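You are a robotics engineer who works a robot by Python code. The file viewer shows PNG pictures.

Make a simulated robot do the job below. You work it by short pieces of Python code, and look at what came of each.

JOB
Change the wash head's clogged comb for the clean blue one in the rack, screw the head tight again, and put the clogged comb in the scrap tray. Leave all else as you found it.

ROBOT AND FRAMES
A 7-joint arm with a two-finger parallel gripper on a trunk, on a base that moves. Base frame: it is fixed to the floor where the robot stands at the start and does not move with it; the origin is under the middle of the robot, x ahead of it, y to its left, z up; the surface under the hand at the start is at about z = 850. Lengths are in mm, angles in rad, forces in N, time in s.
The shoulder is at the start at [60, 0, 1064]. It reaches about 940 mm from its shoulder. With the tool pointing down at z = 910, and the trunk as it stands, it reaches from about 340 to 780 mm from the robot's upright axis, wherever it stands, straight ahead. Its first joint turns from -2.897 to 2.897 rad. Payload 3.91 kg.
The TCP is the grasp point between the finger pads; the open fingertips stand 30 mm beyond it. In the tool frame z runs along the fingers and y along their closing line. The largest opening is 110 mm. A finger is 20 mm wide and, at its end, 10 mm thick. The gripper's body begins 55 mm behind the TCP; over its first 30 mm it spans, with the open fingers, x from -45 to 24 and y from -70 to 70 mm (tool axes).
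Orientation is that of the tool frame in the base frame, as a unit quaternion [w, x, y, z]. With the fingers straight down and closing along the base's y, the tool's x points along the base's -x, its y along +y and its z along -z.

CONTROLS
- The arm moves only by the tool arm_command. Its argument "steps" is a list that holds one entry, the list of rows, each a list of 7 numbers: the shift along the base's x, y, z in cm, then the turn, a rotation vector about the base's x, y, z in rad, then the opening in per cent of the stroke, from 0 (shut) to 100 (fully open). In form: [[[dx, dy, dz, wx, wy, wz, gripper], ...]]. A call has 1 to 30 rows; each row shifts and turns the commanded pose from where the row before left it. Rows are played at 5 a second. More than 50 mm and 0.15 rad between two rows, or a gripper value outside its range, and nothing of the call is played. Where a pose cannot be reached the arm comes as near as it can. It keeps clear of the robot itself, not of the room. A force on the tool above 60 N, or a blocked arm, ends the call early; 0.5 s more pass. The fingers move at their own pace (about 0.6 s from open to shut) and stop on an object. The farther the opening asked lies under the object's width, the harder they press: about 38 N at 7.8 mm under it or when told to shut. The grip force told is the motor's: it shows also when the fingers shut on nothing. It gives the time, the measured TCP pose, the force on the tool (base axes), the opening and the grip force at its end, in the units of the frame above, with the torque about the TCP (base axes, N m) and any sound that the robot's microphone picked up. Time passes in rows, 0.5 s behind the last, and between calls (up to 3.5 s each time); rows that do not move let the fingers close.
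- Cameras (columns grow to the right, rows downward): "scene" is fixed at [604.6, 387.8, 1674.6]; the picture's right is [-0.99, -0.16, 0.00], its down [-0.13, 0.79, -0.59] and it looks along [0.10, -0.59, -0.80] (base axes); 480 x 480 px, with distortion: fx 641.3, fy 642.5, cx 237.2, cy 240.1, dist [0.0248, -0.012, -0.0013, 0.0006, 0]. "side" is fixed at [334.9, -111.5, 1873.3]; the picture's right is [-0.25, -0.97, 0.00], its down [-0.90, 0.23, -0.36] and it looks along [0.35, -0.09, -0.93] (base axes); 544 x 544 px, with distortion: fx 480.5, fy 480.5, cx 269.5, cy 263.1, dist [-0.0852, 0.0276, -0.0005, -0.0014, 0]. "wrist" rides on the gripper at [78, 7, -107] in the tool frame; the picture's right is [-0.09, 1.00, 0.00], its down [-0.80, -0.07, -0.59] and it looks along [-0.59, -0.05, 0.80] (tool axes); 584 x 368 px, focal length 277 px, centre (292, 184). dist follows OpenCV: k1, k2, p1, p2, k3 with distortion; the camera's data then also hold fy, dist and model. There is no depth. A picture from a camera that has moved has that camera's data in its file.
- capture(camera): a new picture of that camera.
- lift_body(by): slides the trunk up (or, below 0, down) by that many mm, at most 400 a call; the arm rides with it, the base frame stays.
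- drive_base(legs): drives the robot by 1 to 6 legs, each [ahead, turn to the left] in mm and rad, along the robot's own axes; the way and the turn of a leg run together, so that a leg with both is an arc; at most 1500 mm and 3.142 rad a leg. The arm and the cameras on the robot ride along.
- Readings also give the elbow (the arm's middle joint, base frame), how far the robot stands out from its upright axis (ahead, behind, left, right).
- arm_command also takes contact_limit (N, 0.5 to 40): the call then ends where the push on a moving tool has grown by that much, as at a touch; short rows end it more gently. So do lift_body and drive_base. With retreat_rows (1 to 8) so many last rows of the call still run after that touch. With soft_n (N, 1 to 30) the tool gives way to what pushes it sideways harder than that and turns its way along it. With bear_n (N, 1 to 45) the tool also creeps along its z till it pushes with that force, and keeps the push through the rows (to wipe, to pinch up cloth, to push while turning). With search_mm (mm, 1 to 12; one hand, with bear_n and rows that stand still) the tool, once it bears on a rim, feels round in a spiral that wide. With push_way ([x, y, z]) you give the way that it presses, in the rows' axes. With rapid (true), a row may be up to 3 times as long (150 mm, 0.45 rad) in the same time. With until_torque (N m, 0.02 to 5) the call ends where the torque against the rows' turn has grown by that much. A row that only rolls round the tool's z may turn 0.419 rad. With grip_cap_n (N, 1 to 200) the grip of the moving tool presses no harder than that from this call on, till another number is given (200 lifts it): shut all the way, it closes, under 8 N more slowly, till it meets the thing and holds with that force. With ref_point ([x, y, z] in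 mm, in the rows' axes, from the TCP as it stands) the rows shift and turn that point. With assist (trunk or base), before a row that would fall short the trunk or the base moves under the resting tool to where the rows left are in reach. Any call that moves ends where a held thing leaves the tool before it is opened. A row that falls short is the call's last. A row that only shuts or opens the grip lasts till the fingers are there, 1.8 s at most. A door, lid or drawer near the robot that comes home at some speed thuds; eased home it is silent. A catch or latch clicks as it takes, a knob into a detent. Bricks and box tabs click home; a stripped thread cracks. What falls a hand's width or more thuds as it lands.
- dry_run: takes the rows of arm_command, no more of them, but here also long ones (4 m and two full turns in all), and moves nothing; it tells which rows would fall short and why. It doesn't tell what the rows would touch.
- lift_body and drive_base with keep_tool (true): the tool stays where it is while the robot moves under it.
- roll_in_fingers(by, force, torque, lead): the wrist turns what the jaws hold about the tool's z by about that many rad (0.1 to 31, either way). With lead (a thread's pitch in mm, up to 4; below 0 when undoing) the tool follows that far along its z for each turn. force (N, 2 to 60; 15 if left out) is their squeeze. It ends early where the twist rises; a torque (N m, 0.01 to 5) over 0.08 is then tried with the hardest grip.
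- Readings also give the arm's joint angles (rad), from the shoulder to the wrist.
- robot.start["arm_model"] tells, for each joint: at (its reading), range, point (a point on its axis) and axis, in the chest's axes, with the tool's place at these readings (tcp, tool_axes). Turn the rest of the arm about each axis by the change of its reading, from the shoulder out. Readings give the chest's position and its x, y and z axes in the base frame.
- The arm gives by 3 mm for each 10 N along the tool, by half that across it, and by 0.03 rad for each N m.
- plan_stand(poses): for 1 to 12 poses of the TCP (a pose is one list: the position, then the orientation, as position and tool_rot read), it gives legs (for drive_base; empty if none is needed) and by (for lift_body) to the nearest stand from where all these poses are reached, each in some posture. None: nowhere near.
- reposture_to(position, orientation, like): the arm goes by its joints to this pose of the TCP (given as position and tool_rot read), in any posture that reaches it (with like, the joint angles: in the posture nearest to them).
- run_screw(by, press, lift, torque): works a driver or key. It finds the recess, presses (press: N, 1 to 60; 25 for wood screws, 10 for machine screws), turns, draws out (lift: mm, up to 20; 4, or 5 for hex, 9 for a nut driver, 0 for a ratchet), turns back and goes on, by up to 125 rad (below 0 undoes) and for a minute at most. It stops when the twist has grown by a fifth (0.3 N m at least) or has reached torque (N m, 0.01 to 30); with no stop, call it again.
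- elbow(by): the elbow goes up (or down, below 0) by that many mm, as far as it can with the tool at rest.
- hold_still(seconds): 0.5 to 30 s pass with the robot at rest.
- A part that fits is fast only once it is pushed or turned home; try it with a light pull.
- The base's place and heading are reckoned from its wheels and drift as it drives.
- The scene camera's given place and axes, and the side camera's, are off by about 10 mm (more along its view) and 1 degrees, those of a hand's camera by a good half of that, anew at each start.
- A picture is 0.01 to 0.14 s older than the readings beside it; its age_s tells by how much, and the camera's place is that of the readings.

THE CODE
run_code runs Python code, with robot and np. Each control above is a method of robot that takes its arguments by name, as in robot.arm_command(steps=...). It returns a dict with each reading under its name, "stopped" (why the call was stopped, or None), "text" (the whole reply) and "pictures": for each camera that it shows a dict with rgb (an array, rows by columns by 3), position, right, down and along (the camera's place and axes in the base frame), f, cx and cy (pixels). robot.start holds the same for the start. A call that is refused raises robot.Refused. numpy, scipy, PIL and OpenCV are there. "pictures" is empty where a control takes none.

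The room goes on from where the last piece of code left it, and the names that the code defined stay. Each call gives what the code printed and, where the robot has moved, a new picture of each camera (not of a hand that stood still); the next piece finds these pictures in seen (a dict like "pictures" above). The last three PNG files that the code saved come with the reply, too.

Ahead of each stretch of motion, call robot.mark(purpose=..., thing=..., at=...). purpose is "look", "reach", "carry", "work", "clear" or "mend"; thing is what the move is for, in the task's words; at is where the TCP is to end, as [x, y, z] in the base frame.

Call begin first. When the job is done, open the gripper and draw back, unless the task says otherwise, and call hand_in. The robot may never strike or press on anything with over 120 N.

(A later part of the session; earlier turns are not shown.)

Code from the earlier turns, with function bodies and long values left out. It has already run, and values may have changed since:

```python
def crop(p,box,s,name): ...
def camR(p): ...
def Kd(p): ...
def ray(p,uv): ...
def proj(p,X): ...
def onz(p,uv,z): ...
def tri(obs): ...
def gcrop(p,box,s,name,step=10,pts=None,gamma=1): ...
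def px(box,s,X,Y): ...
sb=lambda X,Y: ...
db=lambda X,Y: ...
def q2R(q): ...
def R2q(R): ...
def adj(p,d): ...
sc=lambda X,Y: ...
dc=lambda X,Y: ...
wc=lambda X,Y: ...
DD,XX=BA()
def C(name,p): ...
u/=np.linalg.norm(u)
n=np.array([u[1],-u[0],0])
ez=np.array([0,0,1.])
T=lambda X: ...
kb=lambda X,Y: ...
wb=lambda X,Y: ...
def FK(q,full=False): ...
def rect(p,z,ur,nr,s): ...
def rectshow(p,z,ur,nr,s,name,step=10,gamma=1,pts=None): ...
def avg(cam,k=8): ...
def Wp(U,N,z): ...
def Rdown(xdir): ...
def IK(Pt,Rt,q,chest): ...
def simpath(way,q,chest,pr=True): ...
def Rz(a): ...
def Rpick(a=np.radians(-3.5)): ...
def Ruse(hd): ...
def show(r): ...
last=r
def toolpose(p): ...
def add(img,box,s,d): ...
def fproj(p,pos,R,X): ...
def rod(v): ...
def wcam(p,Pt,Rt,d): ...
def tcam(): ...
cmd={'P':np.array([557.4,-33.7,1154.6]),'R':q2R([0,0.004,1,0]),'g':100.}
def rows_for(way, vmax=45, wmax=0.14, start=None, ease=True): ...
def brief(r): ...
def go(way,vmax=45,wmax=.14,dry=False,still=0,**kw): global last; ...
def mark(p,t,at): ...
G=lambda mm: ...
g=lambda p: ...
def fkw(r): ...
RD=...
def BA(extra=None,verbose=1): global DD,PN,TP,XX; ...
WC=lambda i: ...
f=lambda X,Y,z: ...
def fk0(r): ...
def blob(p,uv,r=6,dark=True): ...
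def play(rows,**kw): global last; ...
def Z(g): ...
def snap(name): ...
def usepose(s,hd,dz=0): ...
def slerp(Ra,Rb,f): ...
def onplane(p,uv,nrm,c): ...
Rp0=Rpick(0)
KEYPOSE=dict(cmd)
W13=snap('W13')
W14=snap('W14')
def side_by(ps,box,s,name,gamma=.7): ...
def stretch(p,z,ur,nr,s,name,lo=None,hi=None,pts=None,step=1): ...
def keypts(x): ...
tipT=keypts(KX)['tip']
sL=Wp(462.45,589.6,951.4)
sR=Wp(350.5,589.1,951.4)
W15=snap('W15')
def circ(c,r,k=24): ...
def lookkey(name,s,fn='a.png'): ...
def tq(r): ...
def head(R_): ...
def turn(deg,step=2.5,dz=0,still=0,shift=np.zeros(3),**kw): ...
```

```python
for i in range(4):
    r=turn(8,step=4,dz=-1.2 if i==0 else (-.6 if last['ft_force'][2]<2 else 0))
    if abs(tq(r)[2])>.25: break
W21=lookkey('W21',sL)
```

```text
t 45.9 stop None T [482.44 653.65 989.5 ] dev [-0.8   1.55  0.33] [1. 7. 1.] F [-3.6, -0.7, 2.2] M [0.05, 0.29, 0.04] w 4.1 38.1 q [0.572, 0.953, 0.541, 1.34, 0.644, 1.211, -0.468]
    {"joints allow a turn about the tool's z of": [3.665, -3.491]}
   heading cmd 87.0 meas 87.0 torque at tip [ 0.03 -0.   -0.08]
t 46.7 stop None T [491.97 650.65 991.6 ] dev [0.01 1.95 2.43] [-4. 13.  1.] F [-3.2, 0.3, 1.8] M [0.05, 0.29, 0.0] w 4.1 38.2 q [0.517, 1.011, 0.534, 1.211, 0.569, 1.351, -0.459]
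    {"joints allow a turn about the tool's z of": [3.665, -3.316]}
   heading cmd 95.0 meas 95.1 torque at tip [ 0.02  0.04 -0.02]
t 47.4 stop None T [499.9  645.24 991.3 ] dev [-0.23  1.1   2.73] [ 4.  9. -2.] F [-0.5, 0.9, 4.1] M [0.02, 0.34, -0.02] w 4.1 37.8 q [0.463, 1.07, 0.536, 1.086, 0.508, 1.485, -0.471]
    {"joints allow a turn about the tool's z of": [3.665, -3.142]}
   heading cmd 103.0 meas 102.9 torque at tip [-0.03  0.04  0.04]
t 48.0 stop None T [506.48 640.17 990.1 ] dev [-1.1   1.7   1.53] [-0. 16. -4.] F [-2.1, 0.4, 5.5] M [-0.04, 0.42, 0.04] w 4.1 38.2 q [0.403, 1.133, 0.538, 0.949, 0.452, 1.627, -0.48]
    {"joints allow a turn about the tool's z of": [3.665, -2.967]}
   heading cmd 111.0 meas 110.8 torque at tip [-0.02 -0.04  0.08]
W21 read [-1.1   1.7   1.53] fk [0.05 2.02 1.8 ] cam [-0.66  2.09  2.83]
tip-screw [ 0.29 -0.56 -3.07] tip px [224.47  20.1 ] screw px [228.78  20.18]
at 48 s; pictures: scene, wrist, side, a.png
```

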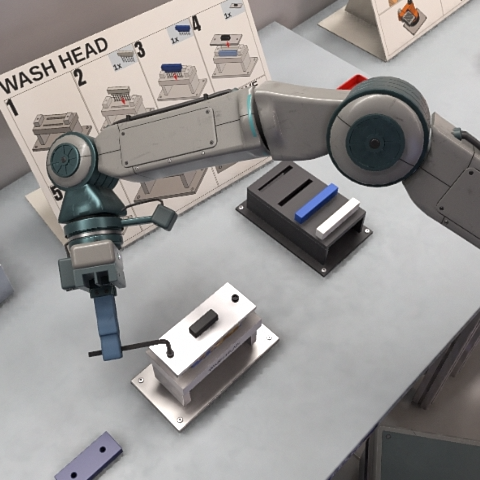

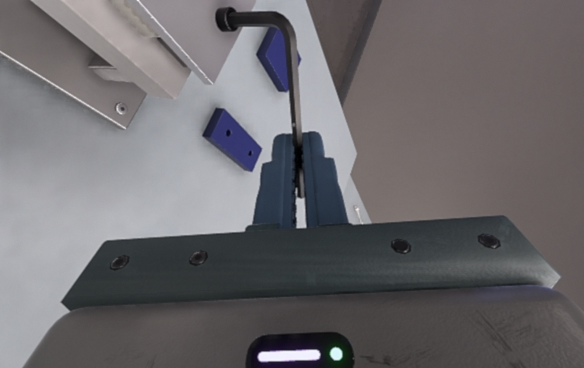

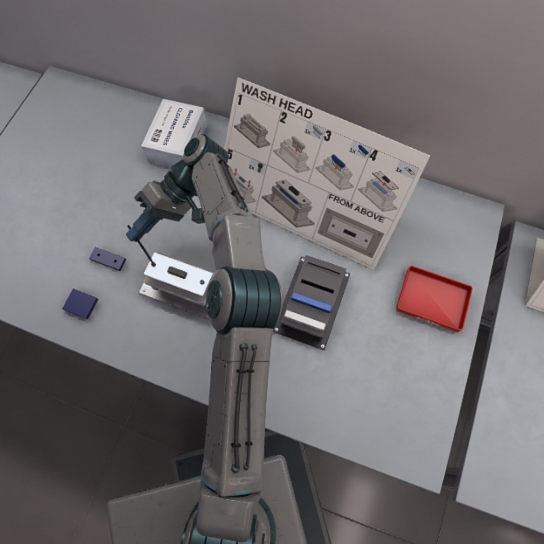

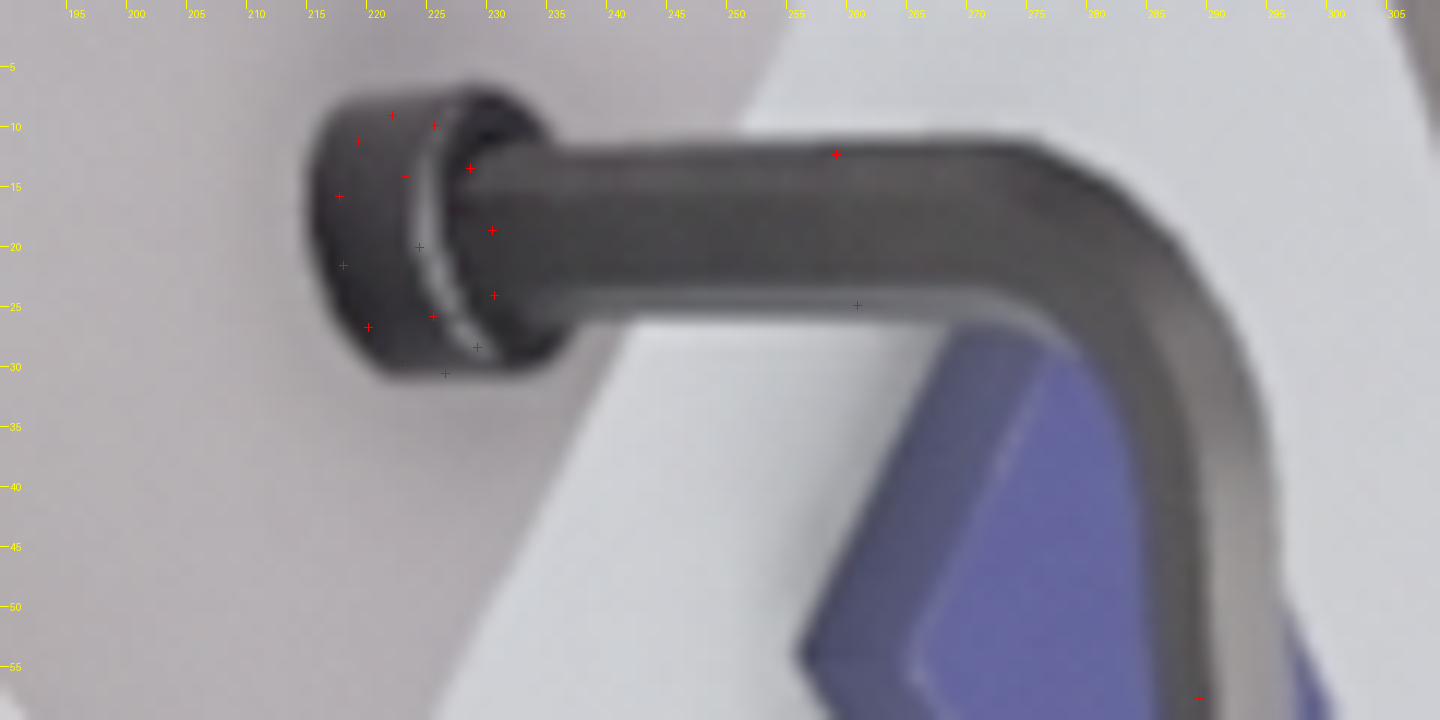

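```python
Pu,Ru=usepose(sR-1.7*n,70,8)
mark('carry','hex key to the right screw',usepose(sR,70)[0])
r=go([(cmd['P']+6*ez,cmd['R'],0,5),(*usepose(sL-1.7*n-10*u,108,17),0,15),(*usepose(sR-1.7*n+15*u,74,17),0),(Pu,Ru,0,12)],vmax=28,wmax=.11)
W22=lookkey('W22',sR);w=wcam(W22,*RD['W22'],DD['wrist'])
Wa=avg('wrist',6);w['rgb']=Wa['rgb']
stretch(w,951.4,(343,358),(582,597),45,'b.png')
w=wcam(W15,*RD['W15'],DD['wrist']);stretch(w,951.4,(457,472),(582,597),45,'c.png')
```

```text
t 50.6 stop None T [ 353.17  655.86 1002.  ] dev [ 2.39  1.35 -0.37] [-4. -0.  1.] F [0.2, -0.7, -0.8] M [0.02, -0.01, -0.01] w 4.1 37.9 q [0.874, 0.752, 0.531, 1.7, 0.803, 1.072, -0.618]
    {"joints allow a turn about the tool's z of": [3.84, -3.84]}
W22 read [ 2.39  1.35 -0.37] fk [2.13 1.99 1.51] cam [1.17 2.53 0.9 ]
tip-screw [2.13 0.05 8.44] tip px [224.47  20.1 ] screw px [207.48  19.73]
at 51 s; pictures: scene, wrist, side, a.png, b.png, c.png
```

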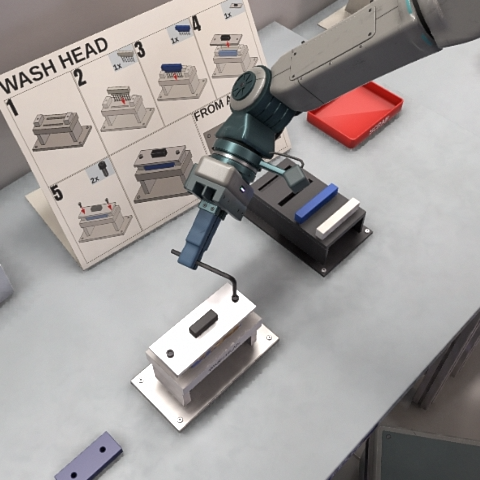

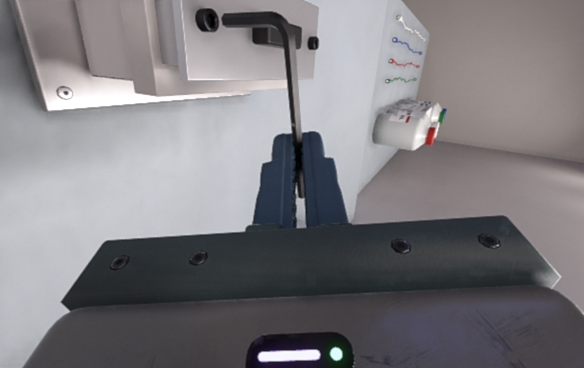

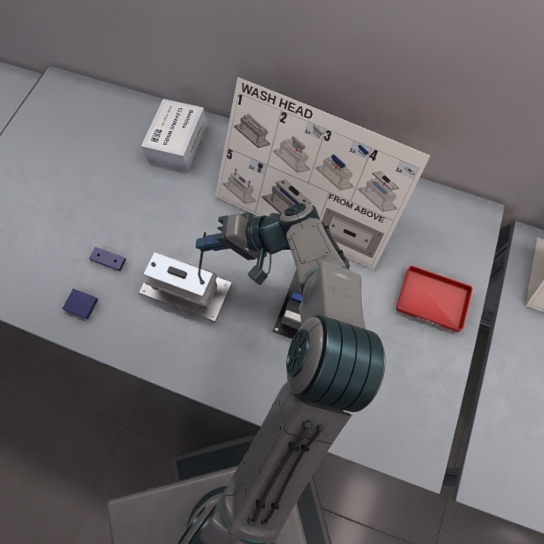

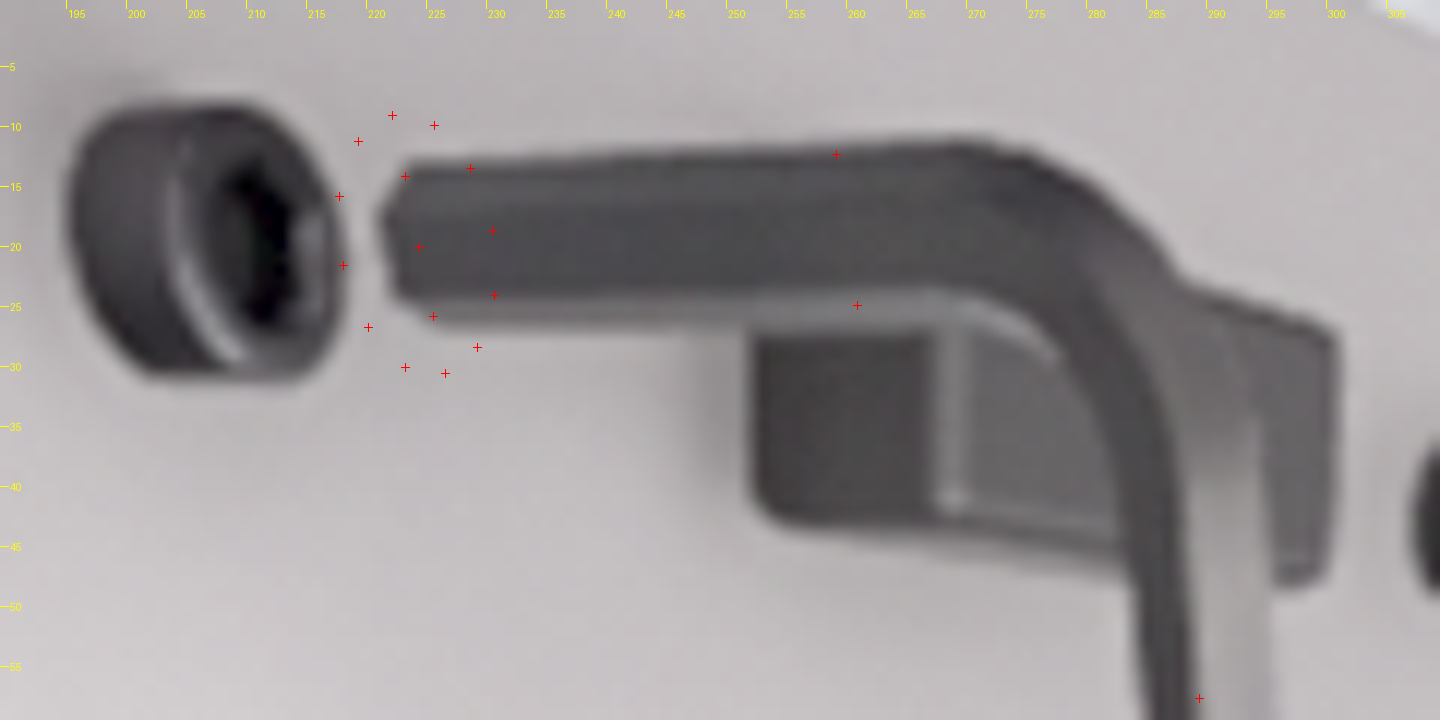

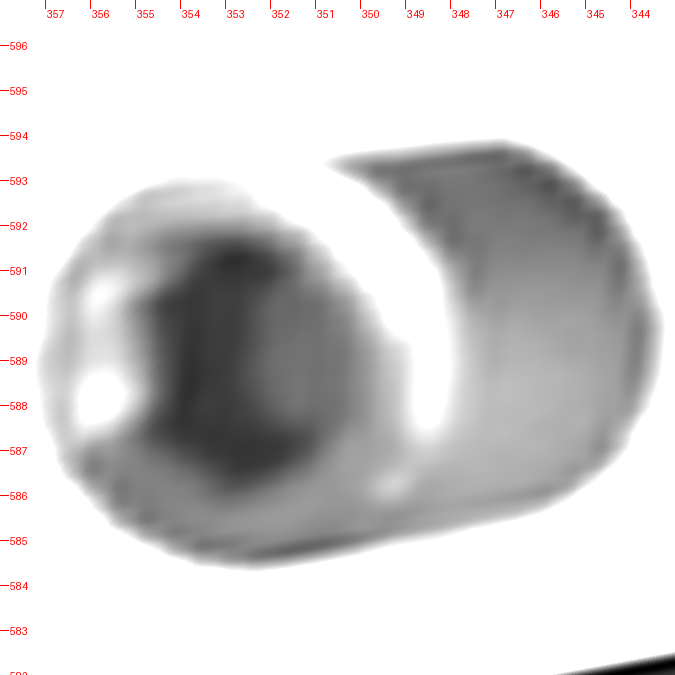

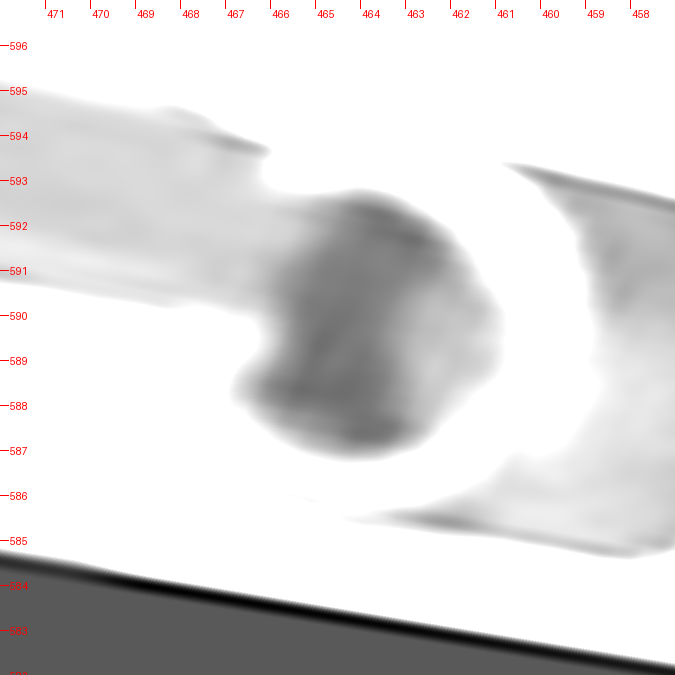

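```python
mark('work','right screw: set the key in and loosen it',usepose(sR,54,-3)[0])
r=turn(-16,step=6,dz=-7,shift=-.2*n)
W23=lookkey('W23',sR)
def lookscene(s,fn='b.png'):
    p=avg('scene',3);c=proj(C('scene',p),s).round().astype(int)
    gcrop(p,(c[0]-20,c[1]-27,c[0]+20,c[1]+13),20,fn,5,pts=proj(C('scene',p),[s-4*ez,s,s+10*ez,s+20*ez]))
lookscene(sR)
```

```text
t 51.7 stop None T [333.35 653.91 994.1 ] dev [ 1.08  2.13 -1.27] [-1. -0. -1.] F [0.1, -0.4, -0.1] M [-0.02, 0.0, 0.01] w 4.1 37.5 q [0.977, 0.677, 0.569, 1.909, 1.037, 0.84, -0.712]
    {"joints allow a turn about the tool's z of": [3.84, -4.014]}
   heading cmd 54.0 meas 53.9 torque at tip [ 0.    0.01 -0.  ]
W23 read [ 1.08  2.13 -1.27] fk [ 1.35  1.94 -1.12] cam [ 0.5   1.08 -1.05]
tip-screw [ 1.3   0.13 -0.15] tip px [224.47  20.1 ] screw px [222.76  20.25]
at 52 s; pictures: scene, wrist, side, a.png, b.png
```

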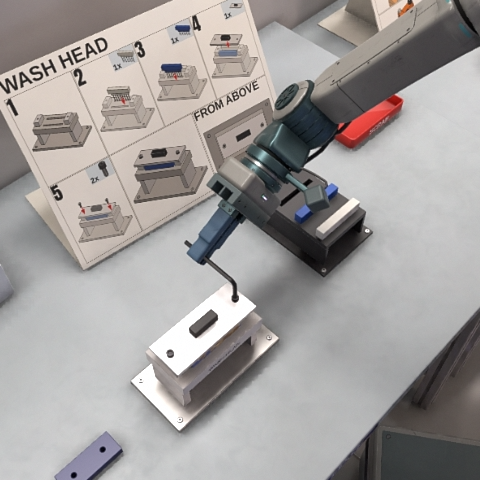

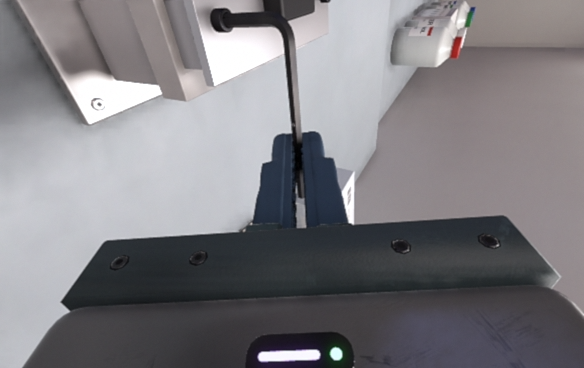

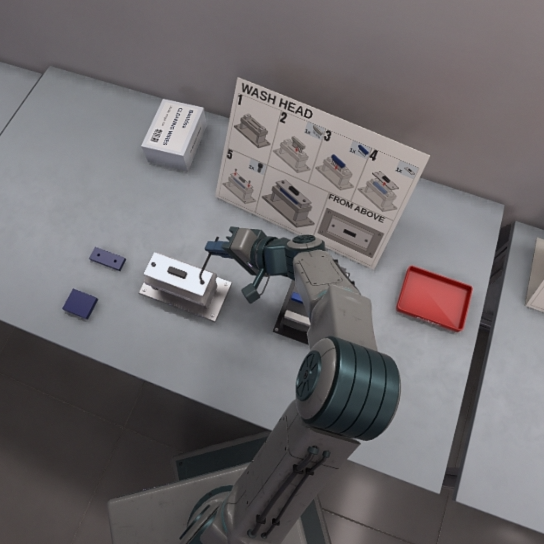

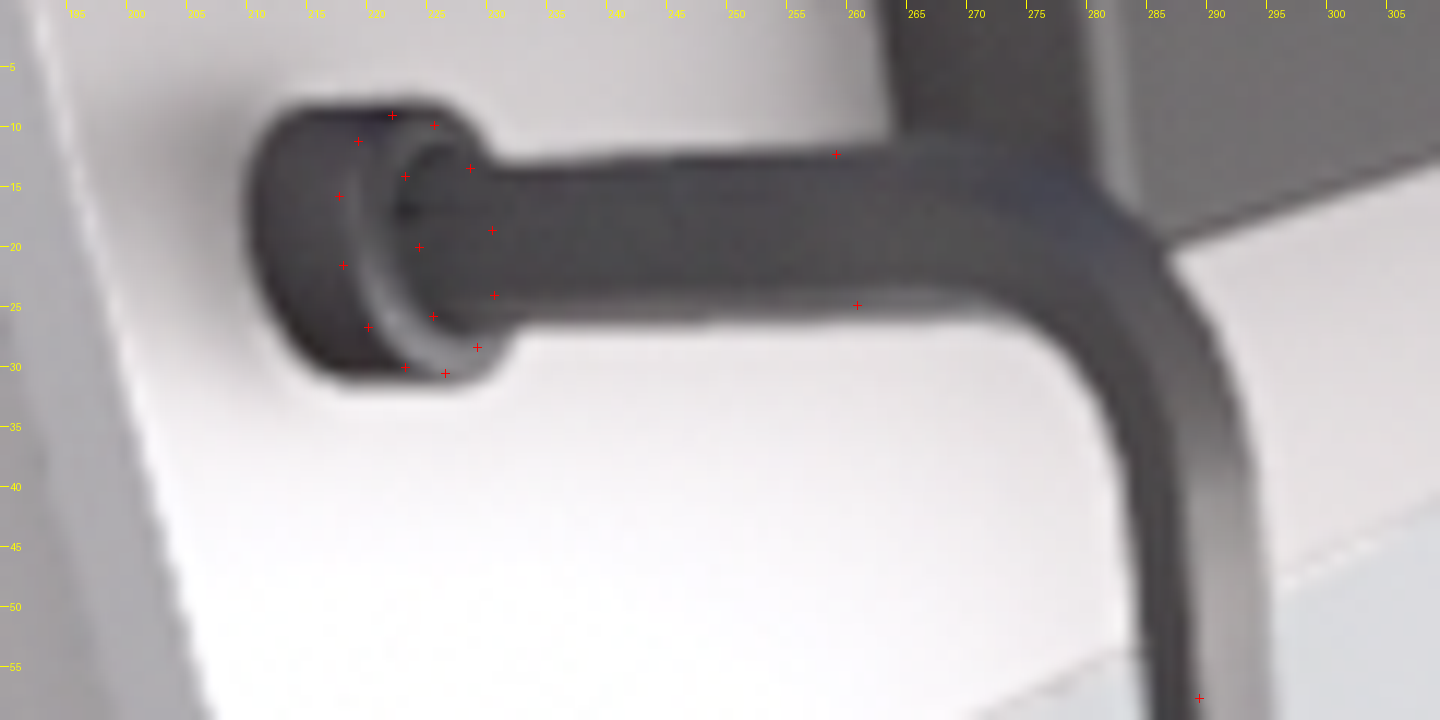

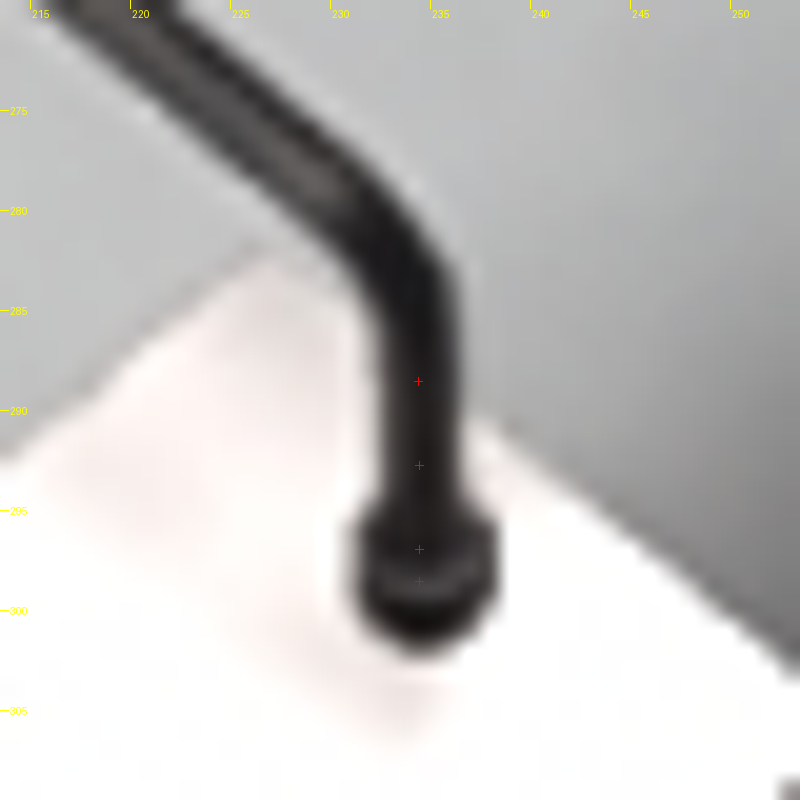

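```python
r=go([(cmd['P']-4.8*ez-.15*n,cmd['R'],0,1.2)],contact_limit=6)
W24=lookkey('W24',sR,'b.png')
for i in range(4):
    r=turn(3,step=3)
    if abs(tq(r)[2])>.6: break
W25=lookkey('W25',sR)
```

```text
t 53.1 stop None T [333.7  653.54 991.4 ] dev [1.43 1.91 0.83] [-0.  1. -3.] F [0.8, -0.9, 0.0] M [0.03, -0.02, 0.03] w 4.1 38.0 q [0.976, 0.681, 0.571, 1.909, 1.038, 0.834, -0.717]
    {"joints allow a turn about the tool's z of": [3.84, -4.014]}
W24 read [1.43 1.91 0.83] fk [2.41 2.33 2.04] cam [1.95 2.88 2.5 ]
tip-screw [ 2.05  0.11 -2.36] tip px [224.47  20.1 ] screw px [225.38  20.46]
t 53.7 stop None T [337.1  655.04 991.5 ] dev [1.43 2.54 0.93] [-3.  0. -3.] F [1.7, -0.7, 1.7] M [0.06, -0.01, -0.02] w 4.1 37.9 q [0.956, 0.698, 0.559, 1.873, 0.99, 0.874, -0.698]
    {"joints allow a turn about the tool's z of": [3.84, -4.014]}
   heading cmd 57.0 meas 56.8 torque at tip [ 0.01 -0.01  0.03]
t 54.1 stop None T [341.16 655.22 991.4 ] dev [2.04 2.03 0.83] [ 1.  2. -3.] F [1.8, -0.5, 1.5] M [0.06, 0.01, -0.03] w 4.1 37.7 q [0.937, 0.714, 0.55, 1.836, 0.944, 0.918, -0.679]
    {"joints allow a turn about the tool's z of": [3.84, -3.84]}
   heading cmd 60.0 meas 59.8 torque at tip [0.01 0.02 0.03]
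t 54.6 stop None T [343.38 656.09 991.3 ] dev [0.78 2.4  0.73] [ 0. -2. -6.] F [1.6, -0.8, 0.7] M [0.0, -0.04, -0.03] w 4.1 38.1 q [0.92, 0.73, 0.541, 1.799, 0.902, 0.958, -0.667]
    {"joints allow a turn about the tool's z of": [3.84, -3.84]}
   heading cmd 63.0 meas 62.7 torque at tip [ 0.   -0.01  0.  ]
t 55.1 stop None T [346.47 656.46 992.  ] dev [0.38 2.45 1.43] [ 3. -0. -5.] F [3.2, -0.6, 3.4] M [0.11, 0.04, -0.12] w 4.1 37.7 q [0.901, 0.749, 0.534, 1.759, 0.859, 1.002, -0.651]
    {"joints allow a turn about the tool's z of": [3.84, -3.84]}
   heading cmd 66.0 meas 65.7 torque at tip [-0.01  0.   -0.01]
W25 read [0.38 2.45 1.43] fk [0.54 1.84 1.24] cam [1.17 2.22 1.03]
tip-screw [ 0.81  0.01 -2.3 ] tip px [224.47  20.1 ] screw px [227.09  19.79]
at 55 s; pictures: scene, wrist, side, b.png, a.png
```

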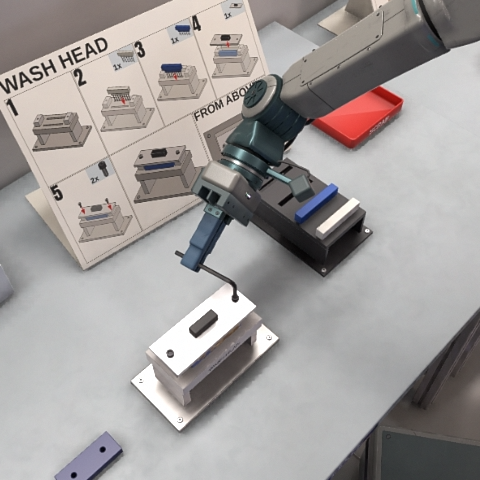

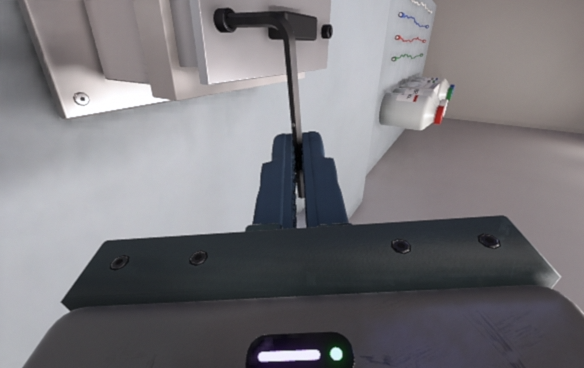

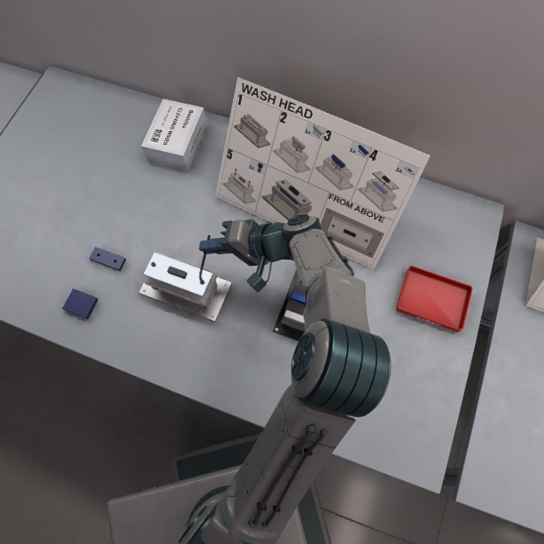

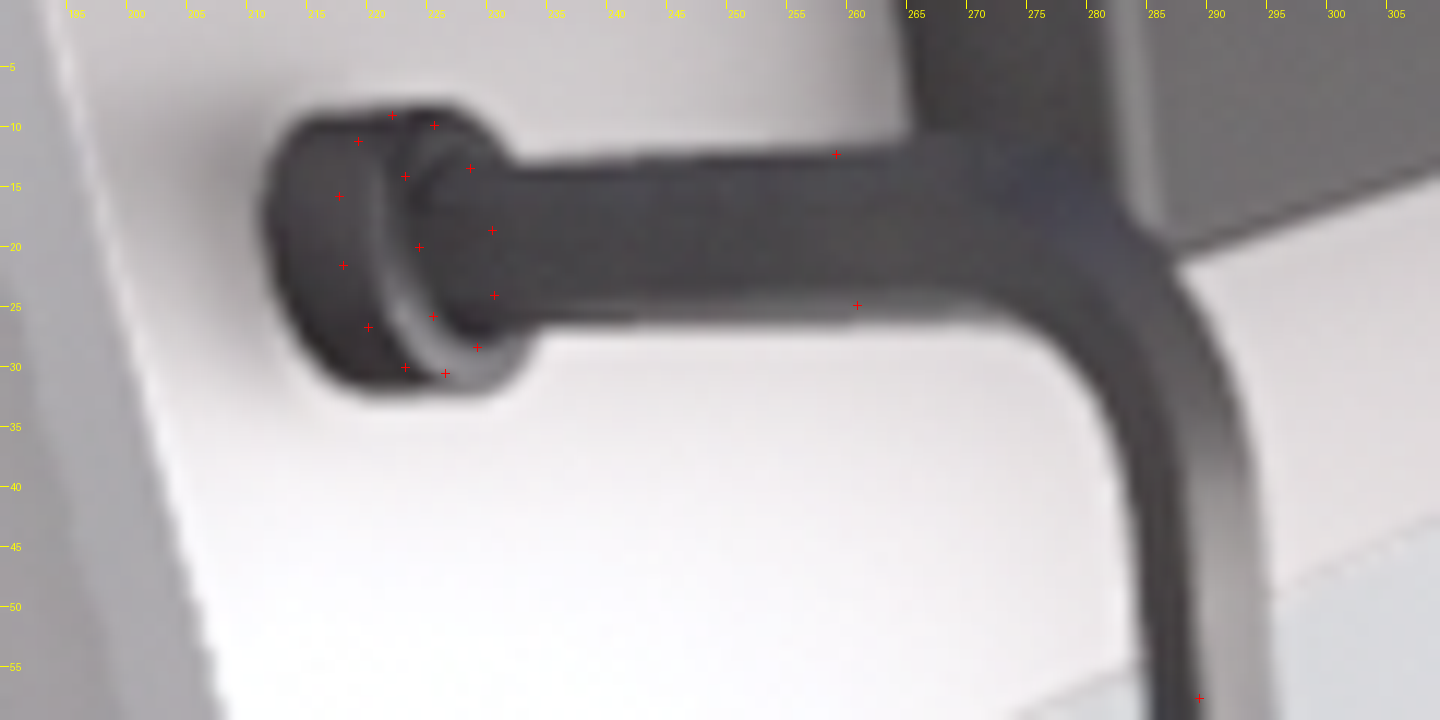

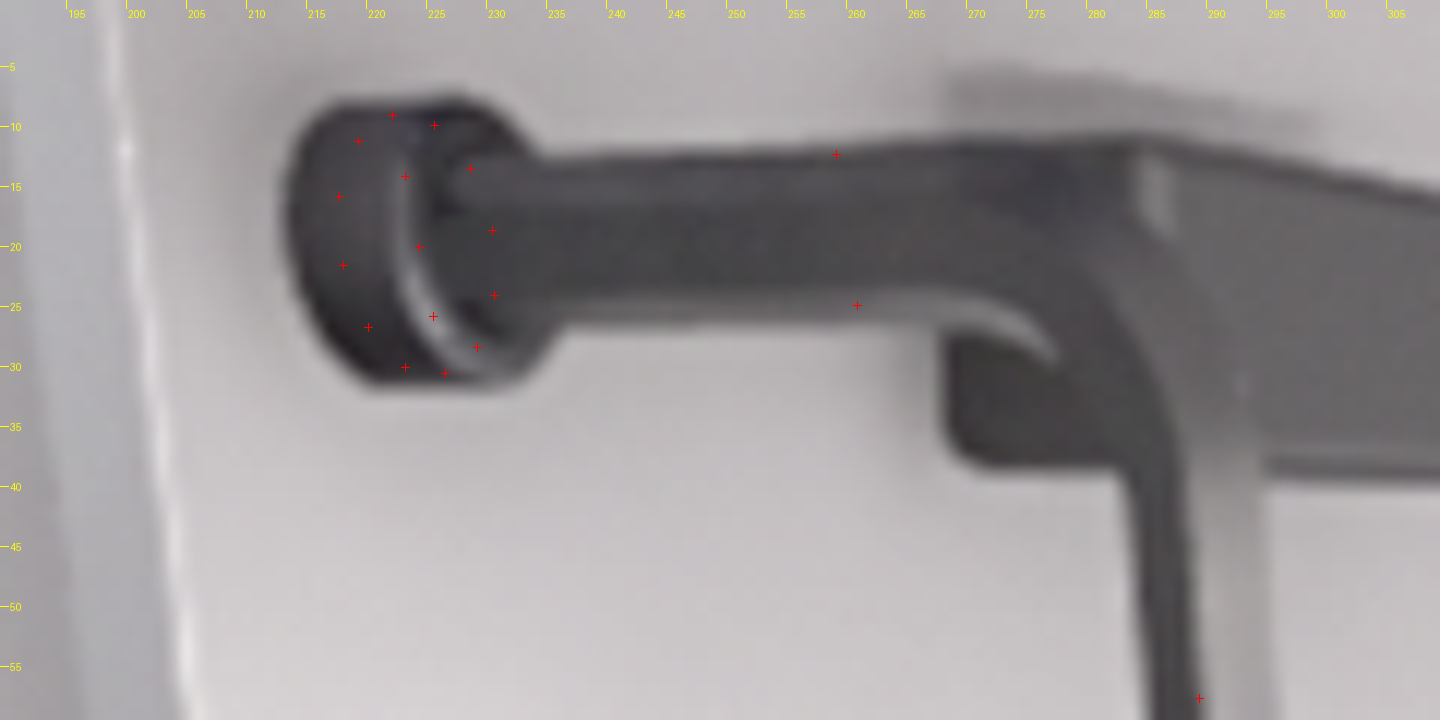

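```python
r=turn(22,step=5.5,dz=-.5,until_torque=.2)
if not r['stopped']:
    mark('clear','hex key out of the right screw',cmd['P']+12*ez)
    r=go([(cmd['P']+12*ez,cmd['R'],0,5)])
W26=lookkey('W26',sR);w=wcam(W26,*RD['W26'],DD['wrist'])
Wa=avg('wrist',6);w['rgb']=Wa['rgb']
stretch(w,951.4,(343,358),(582,597),45,'b.png')
```

```text
t 56.3 stop None T [373.33 651.92 990.5 ] dev [1.83 1.13 0.43] [3. 8. 0.] F [2.3, -0.7, 2.2] M [0.04, 0.13, -0.03] w 4.1 38.8 q [0.757, 0.883, 0.513, 1.475, 0.609, 1.316, -0.604]
    {"joints allow a turn about the tool's z of": [3.84, -3.491]}
   heading cmd 88.0 meas 88.0 torque at tip [ 0.03  0.09 -0.03]
t 57.5 stop None T [ 373.09  654.17 1001.  ] dev [ 1.59  3.38 -1.07] [ 3. -1. -0.] F [0.5, 1.1, -0.1] M [-0.03, 0.0, 0.0] w 4.1 38.6 q [0.761, 0.864, 0.518, 1.471, 0.613, 1.326, -0.595]
    {"joints allow a turn about the tool's z of": [3.84, -3.491]}
W26 read [ 1.59  3.38 -1.07] fk [1.55 2.78 1.28] cam [0.99 1.42 0.83]
tip-screw [1.64 0.94 7.91] tip px [224.47  20.1 ] screw px [209.47  16.69]
at 57 s; pictures: scene, wrist, side, a.png, b.png
```

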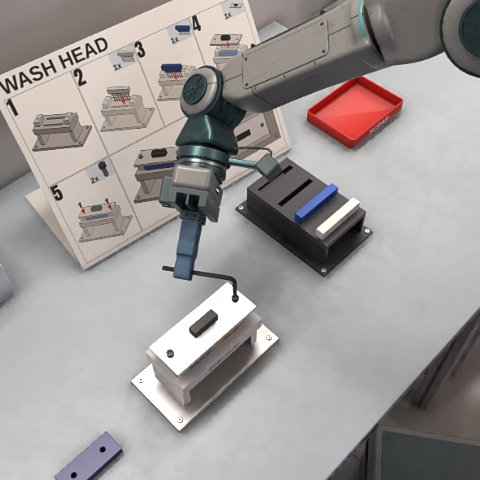

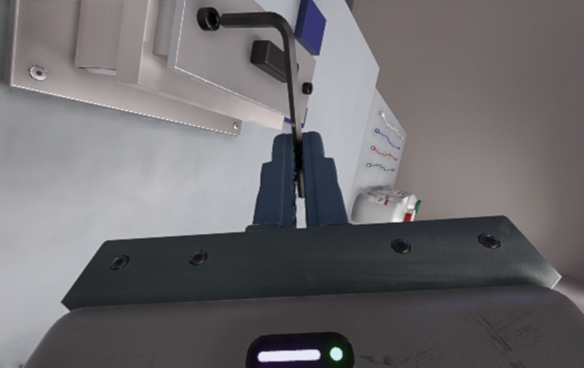

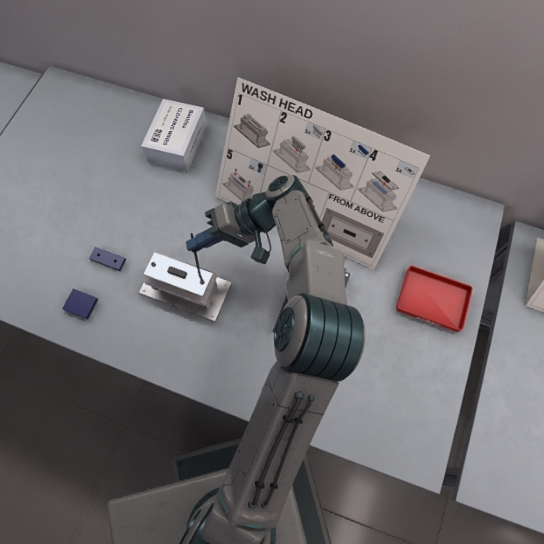

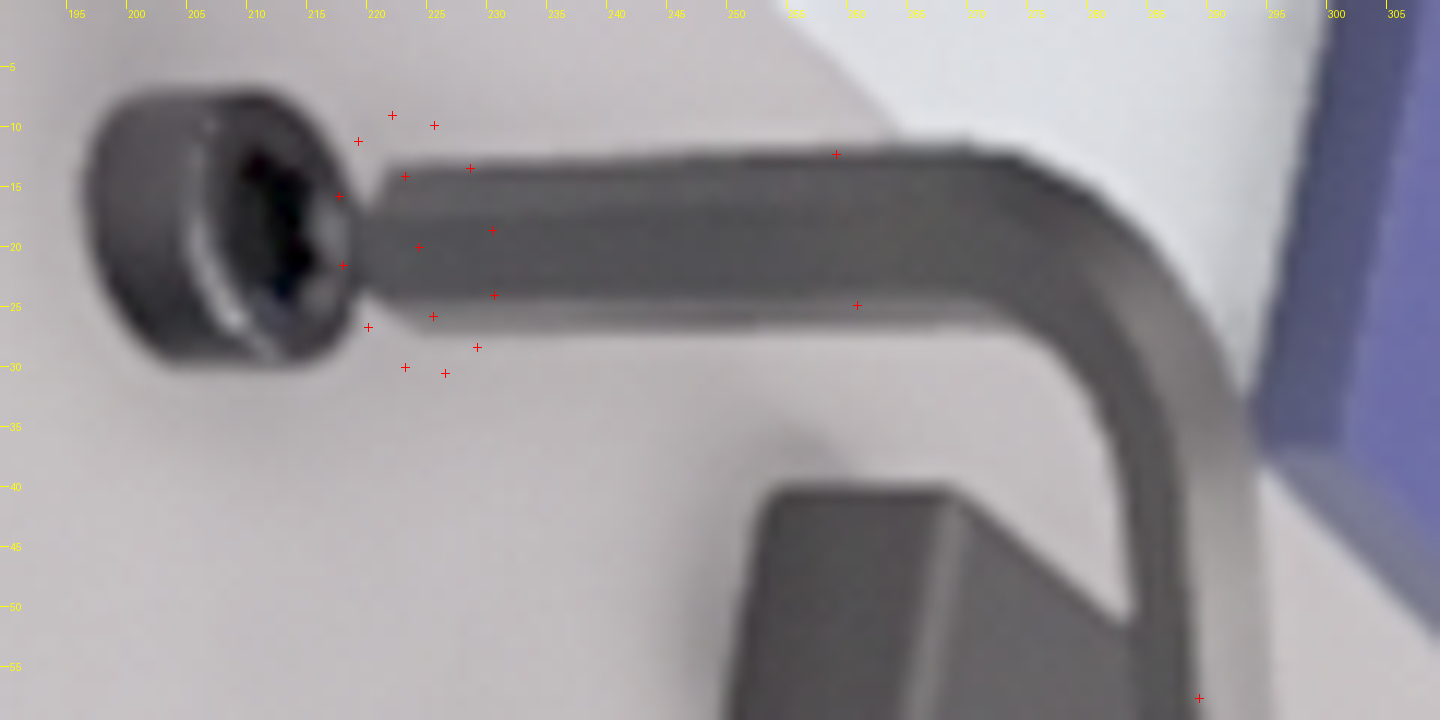

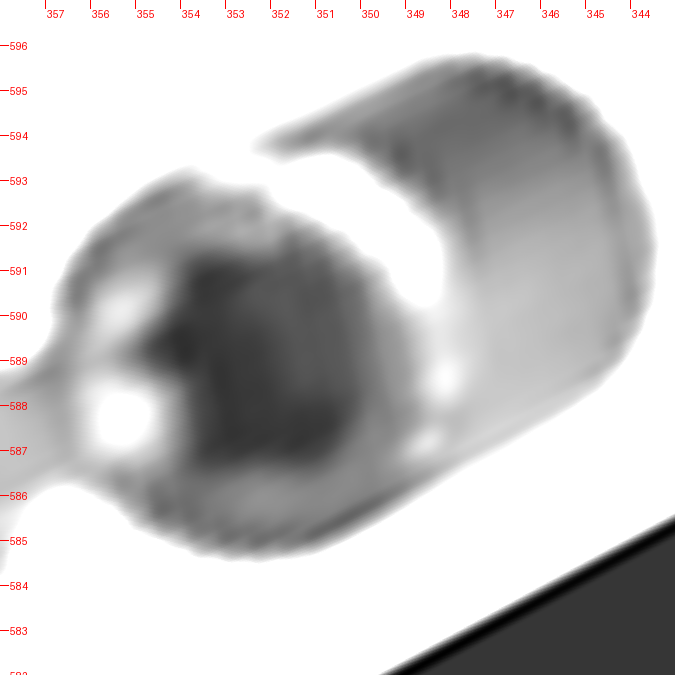

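```python
Pk0=KEYPOSE['P']-1.5*n
mark('carry','hex key back to its block',Pk0)
Rm=Rdown(Rz(np.radians(-150))[:,0]);Rc=cmd['R']
way=[(cmd['P']+14*ez+8*u,slerp(Rc,Rm,.05),0,14),(Wp(575,560,1010),Rm,0),(Wp(620,510,985),slerp(Rp0,Rm,.7),0),(Wp(655,452,925),slerp(Rp0,Rm,.12),0),(Pk0+16*ez+1*u,Rp0,0,18)]
r=go(way,vmax=30,wmax=.11)
W27=snap('W27')
side_by([W14,W27],(200,0,350,210),5,'a.png')
```

```text
t 61.9 stop None T [659.59 444.5  900.  ] dev [1.19 2.85 0.87] [ 4. -0.  5.] F [0.1, -0.3, 0.0] M [-0.01, -0.02, 0.01] w 4.1 37.7 q [-0.656, 0.787, -0.009, 1.595, -0.766, 0.74, 0.262]
    {"joints allow a turn about the tool's z of": [4.014, -3.491]}
W27 read [1.19 2.85 0.87] fk [0.66 1.84 1.15] cam [1.29 1.88 2.08]
at 62 s; pictures: scene, wrist, side, a.png
```

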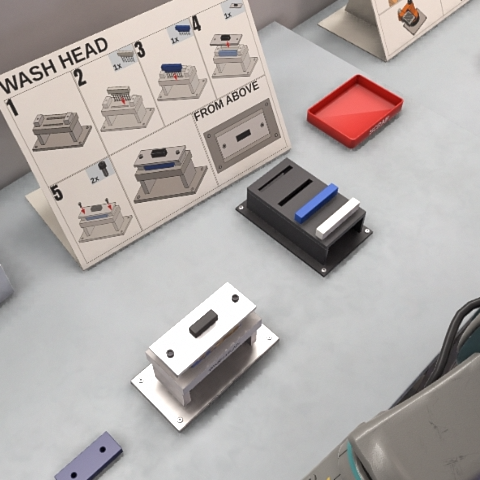

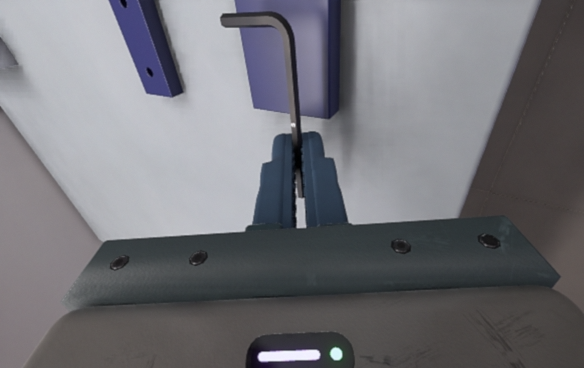

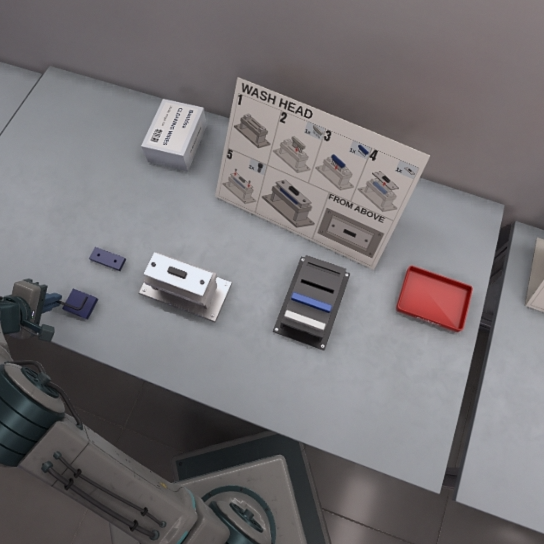

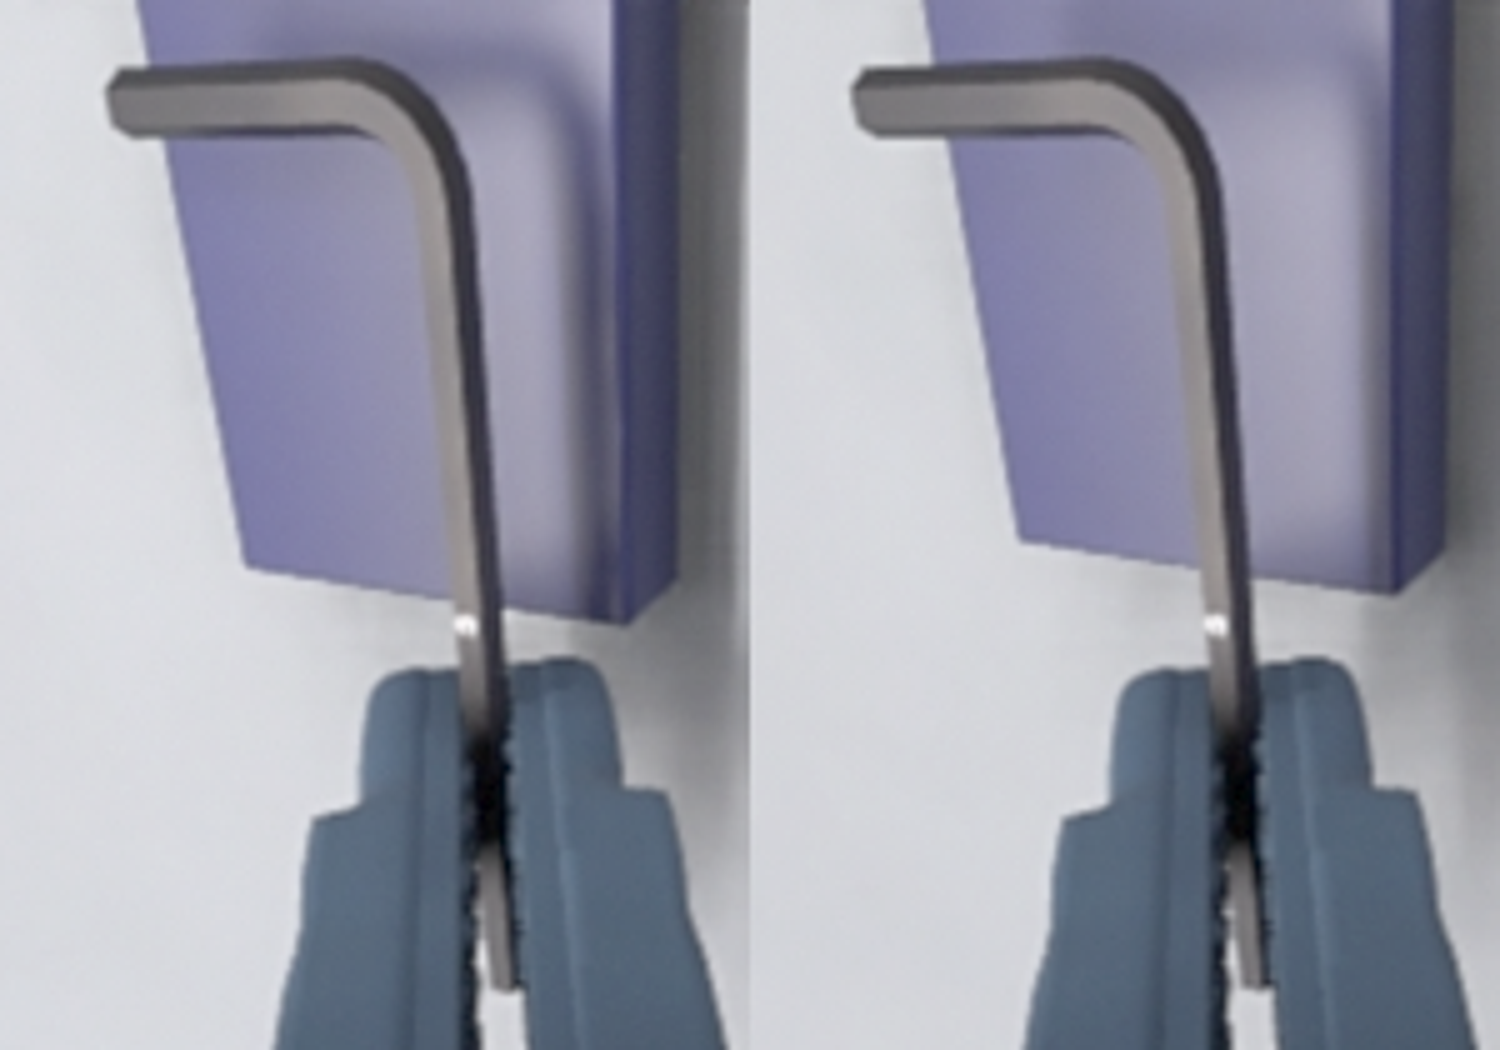

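```python
r=go([(cmd['P']-12*ez-1.3*u,Rp0,0,5),(cmd['P']-16*ez-1.3*u,Rp0,0,2)],contact_limit=4)
KEYPOSE2=dict(cmd)
mark('clear','hex key',cmd['P']-20*Rp0[:,2])
r=play([Z(G(9))]);W28=snap('W28')
Rs_=Rdown([-1,0,0]);Ps=Wp(462.6,589.6,946.4+30.7)
mark('reach','left screw',Ps)
way=[(cmd['P']-16*Rp0[:,2],Rp0,G(9),16),(Wp(640,440,960),slerp(Rp0,Rs_,.3),G(18)),(Wp(500,560,1005),slerp(Rp0,Rs_,.92),G(18)),(Ps+11*ez-1.5*n,Rs_,G(18),25)]
r=go(way,vmax=40,wmax=.14)
def lookgrip(name,s,fn='a.png',box=(250,100,350,190),sc=11,zt=None,gamma=.7):
    p=snap(name);Pt,Rt=RD[name];st_=Rt.T@(s-Pt);print('target in tool',st_,'px',proj(tcam(),st_))
    z=st_[2] if zt is None else zt
    gcrop(p,box,sc,fn,5,pts=proj(tcam(),list(circ([0,0,z],4.25,12))+[[0,0,z]]),gamma=gamma);return p
W29=lookgrip('W29',sL)
side_by([W13,W28],(200,0,350,210),4,'b.png')
```

```text
t 63.5 stop None T [660.03 443.57 883.3 ] dev [2.93 1.92 0.17] [ 4. -0.  5.] F [-0.7, 0.1, 0.3] M [0.0, 0.0, 0.0] w 4.1 37.9 q [-0.665, 0.815, -0.021, 1.597, -0.777, 0.716, 0.286]
    {"joints allow a turn about the tool's z of": [4.014, -3.491]}
t 64.1 stop None T [659.38 444.04 883.  ] dev [ 2.28  2.39 -0.13] [ 4. -0.  5.] F [0.4, -0.1, 0.8] M [-0.04, -0.02, 0.0] w 10.0 0.1 q [-0.665, 0.815, -0.023, 1.597, -0.778, 0.714, 0.286]
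    {'mean force': [0.32, -0.29, 1.16], "joints allow a turn about the tool's z of": [4.014, -3.491]}
W28 read [ 2.28  2.39 -0.13] fk [1.44 2.33 1.03] cam [2.01 1.42 1.57]
t 66.9 stop None T [463.18 592.08 989.4 ] dev [0.58 3.98 1.3 ] [-2. -2. -2.] F [-0.2, -0.1, -0.4] M [-0.01, 0.01, 0.01] w 18.0 0.1 q [-0.017, 0.565, 0.073, 1.621, -0.051, 0.951, 0.101]
    {"joints allow a turn about the tool's z of": [3.665, -3.84]}
W29 read [0.58 3.98 1.3 ] fk [0.5  4.89 1.3 ] cam [0.95 2.24 0.42]
target in tool [ 2.95  1.21 37.99] px [299.22 136.16]
at 67 s; pictures: scene, wrist, side, a.png, b.png
```

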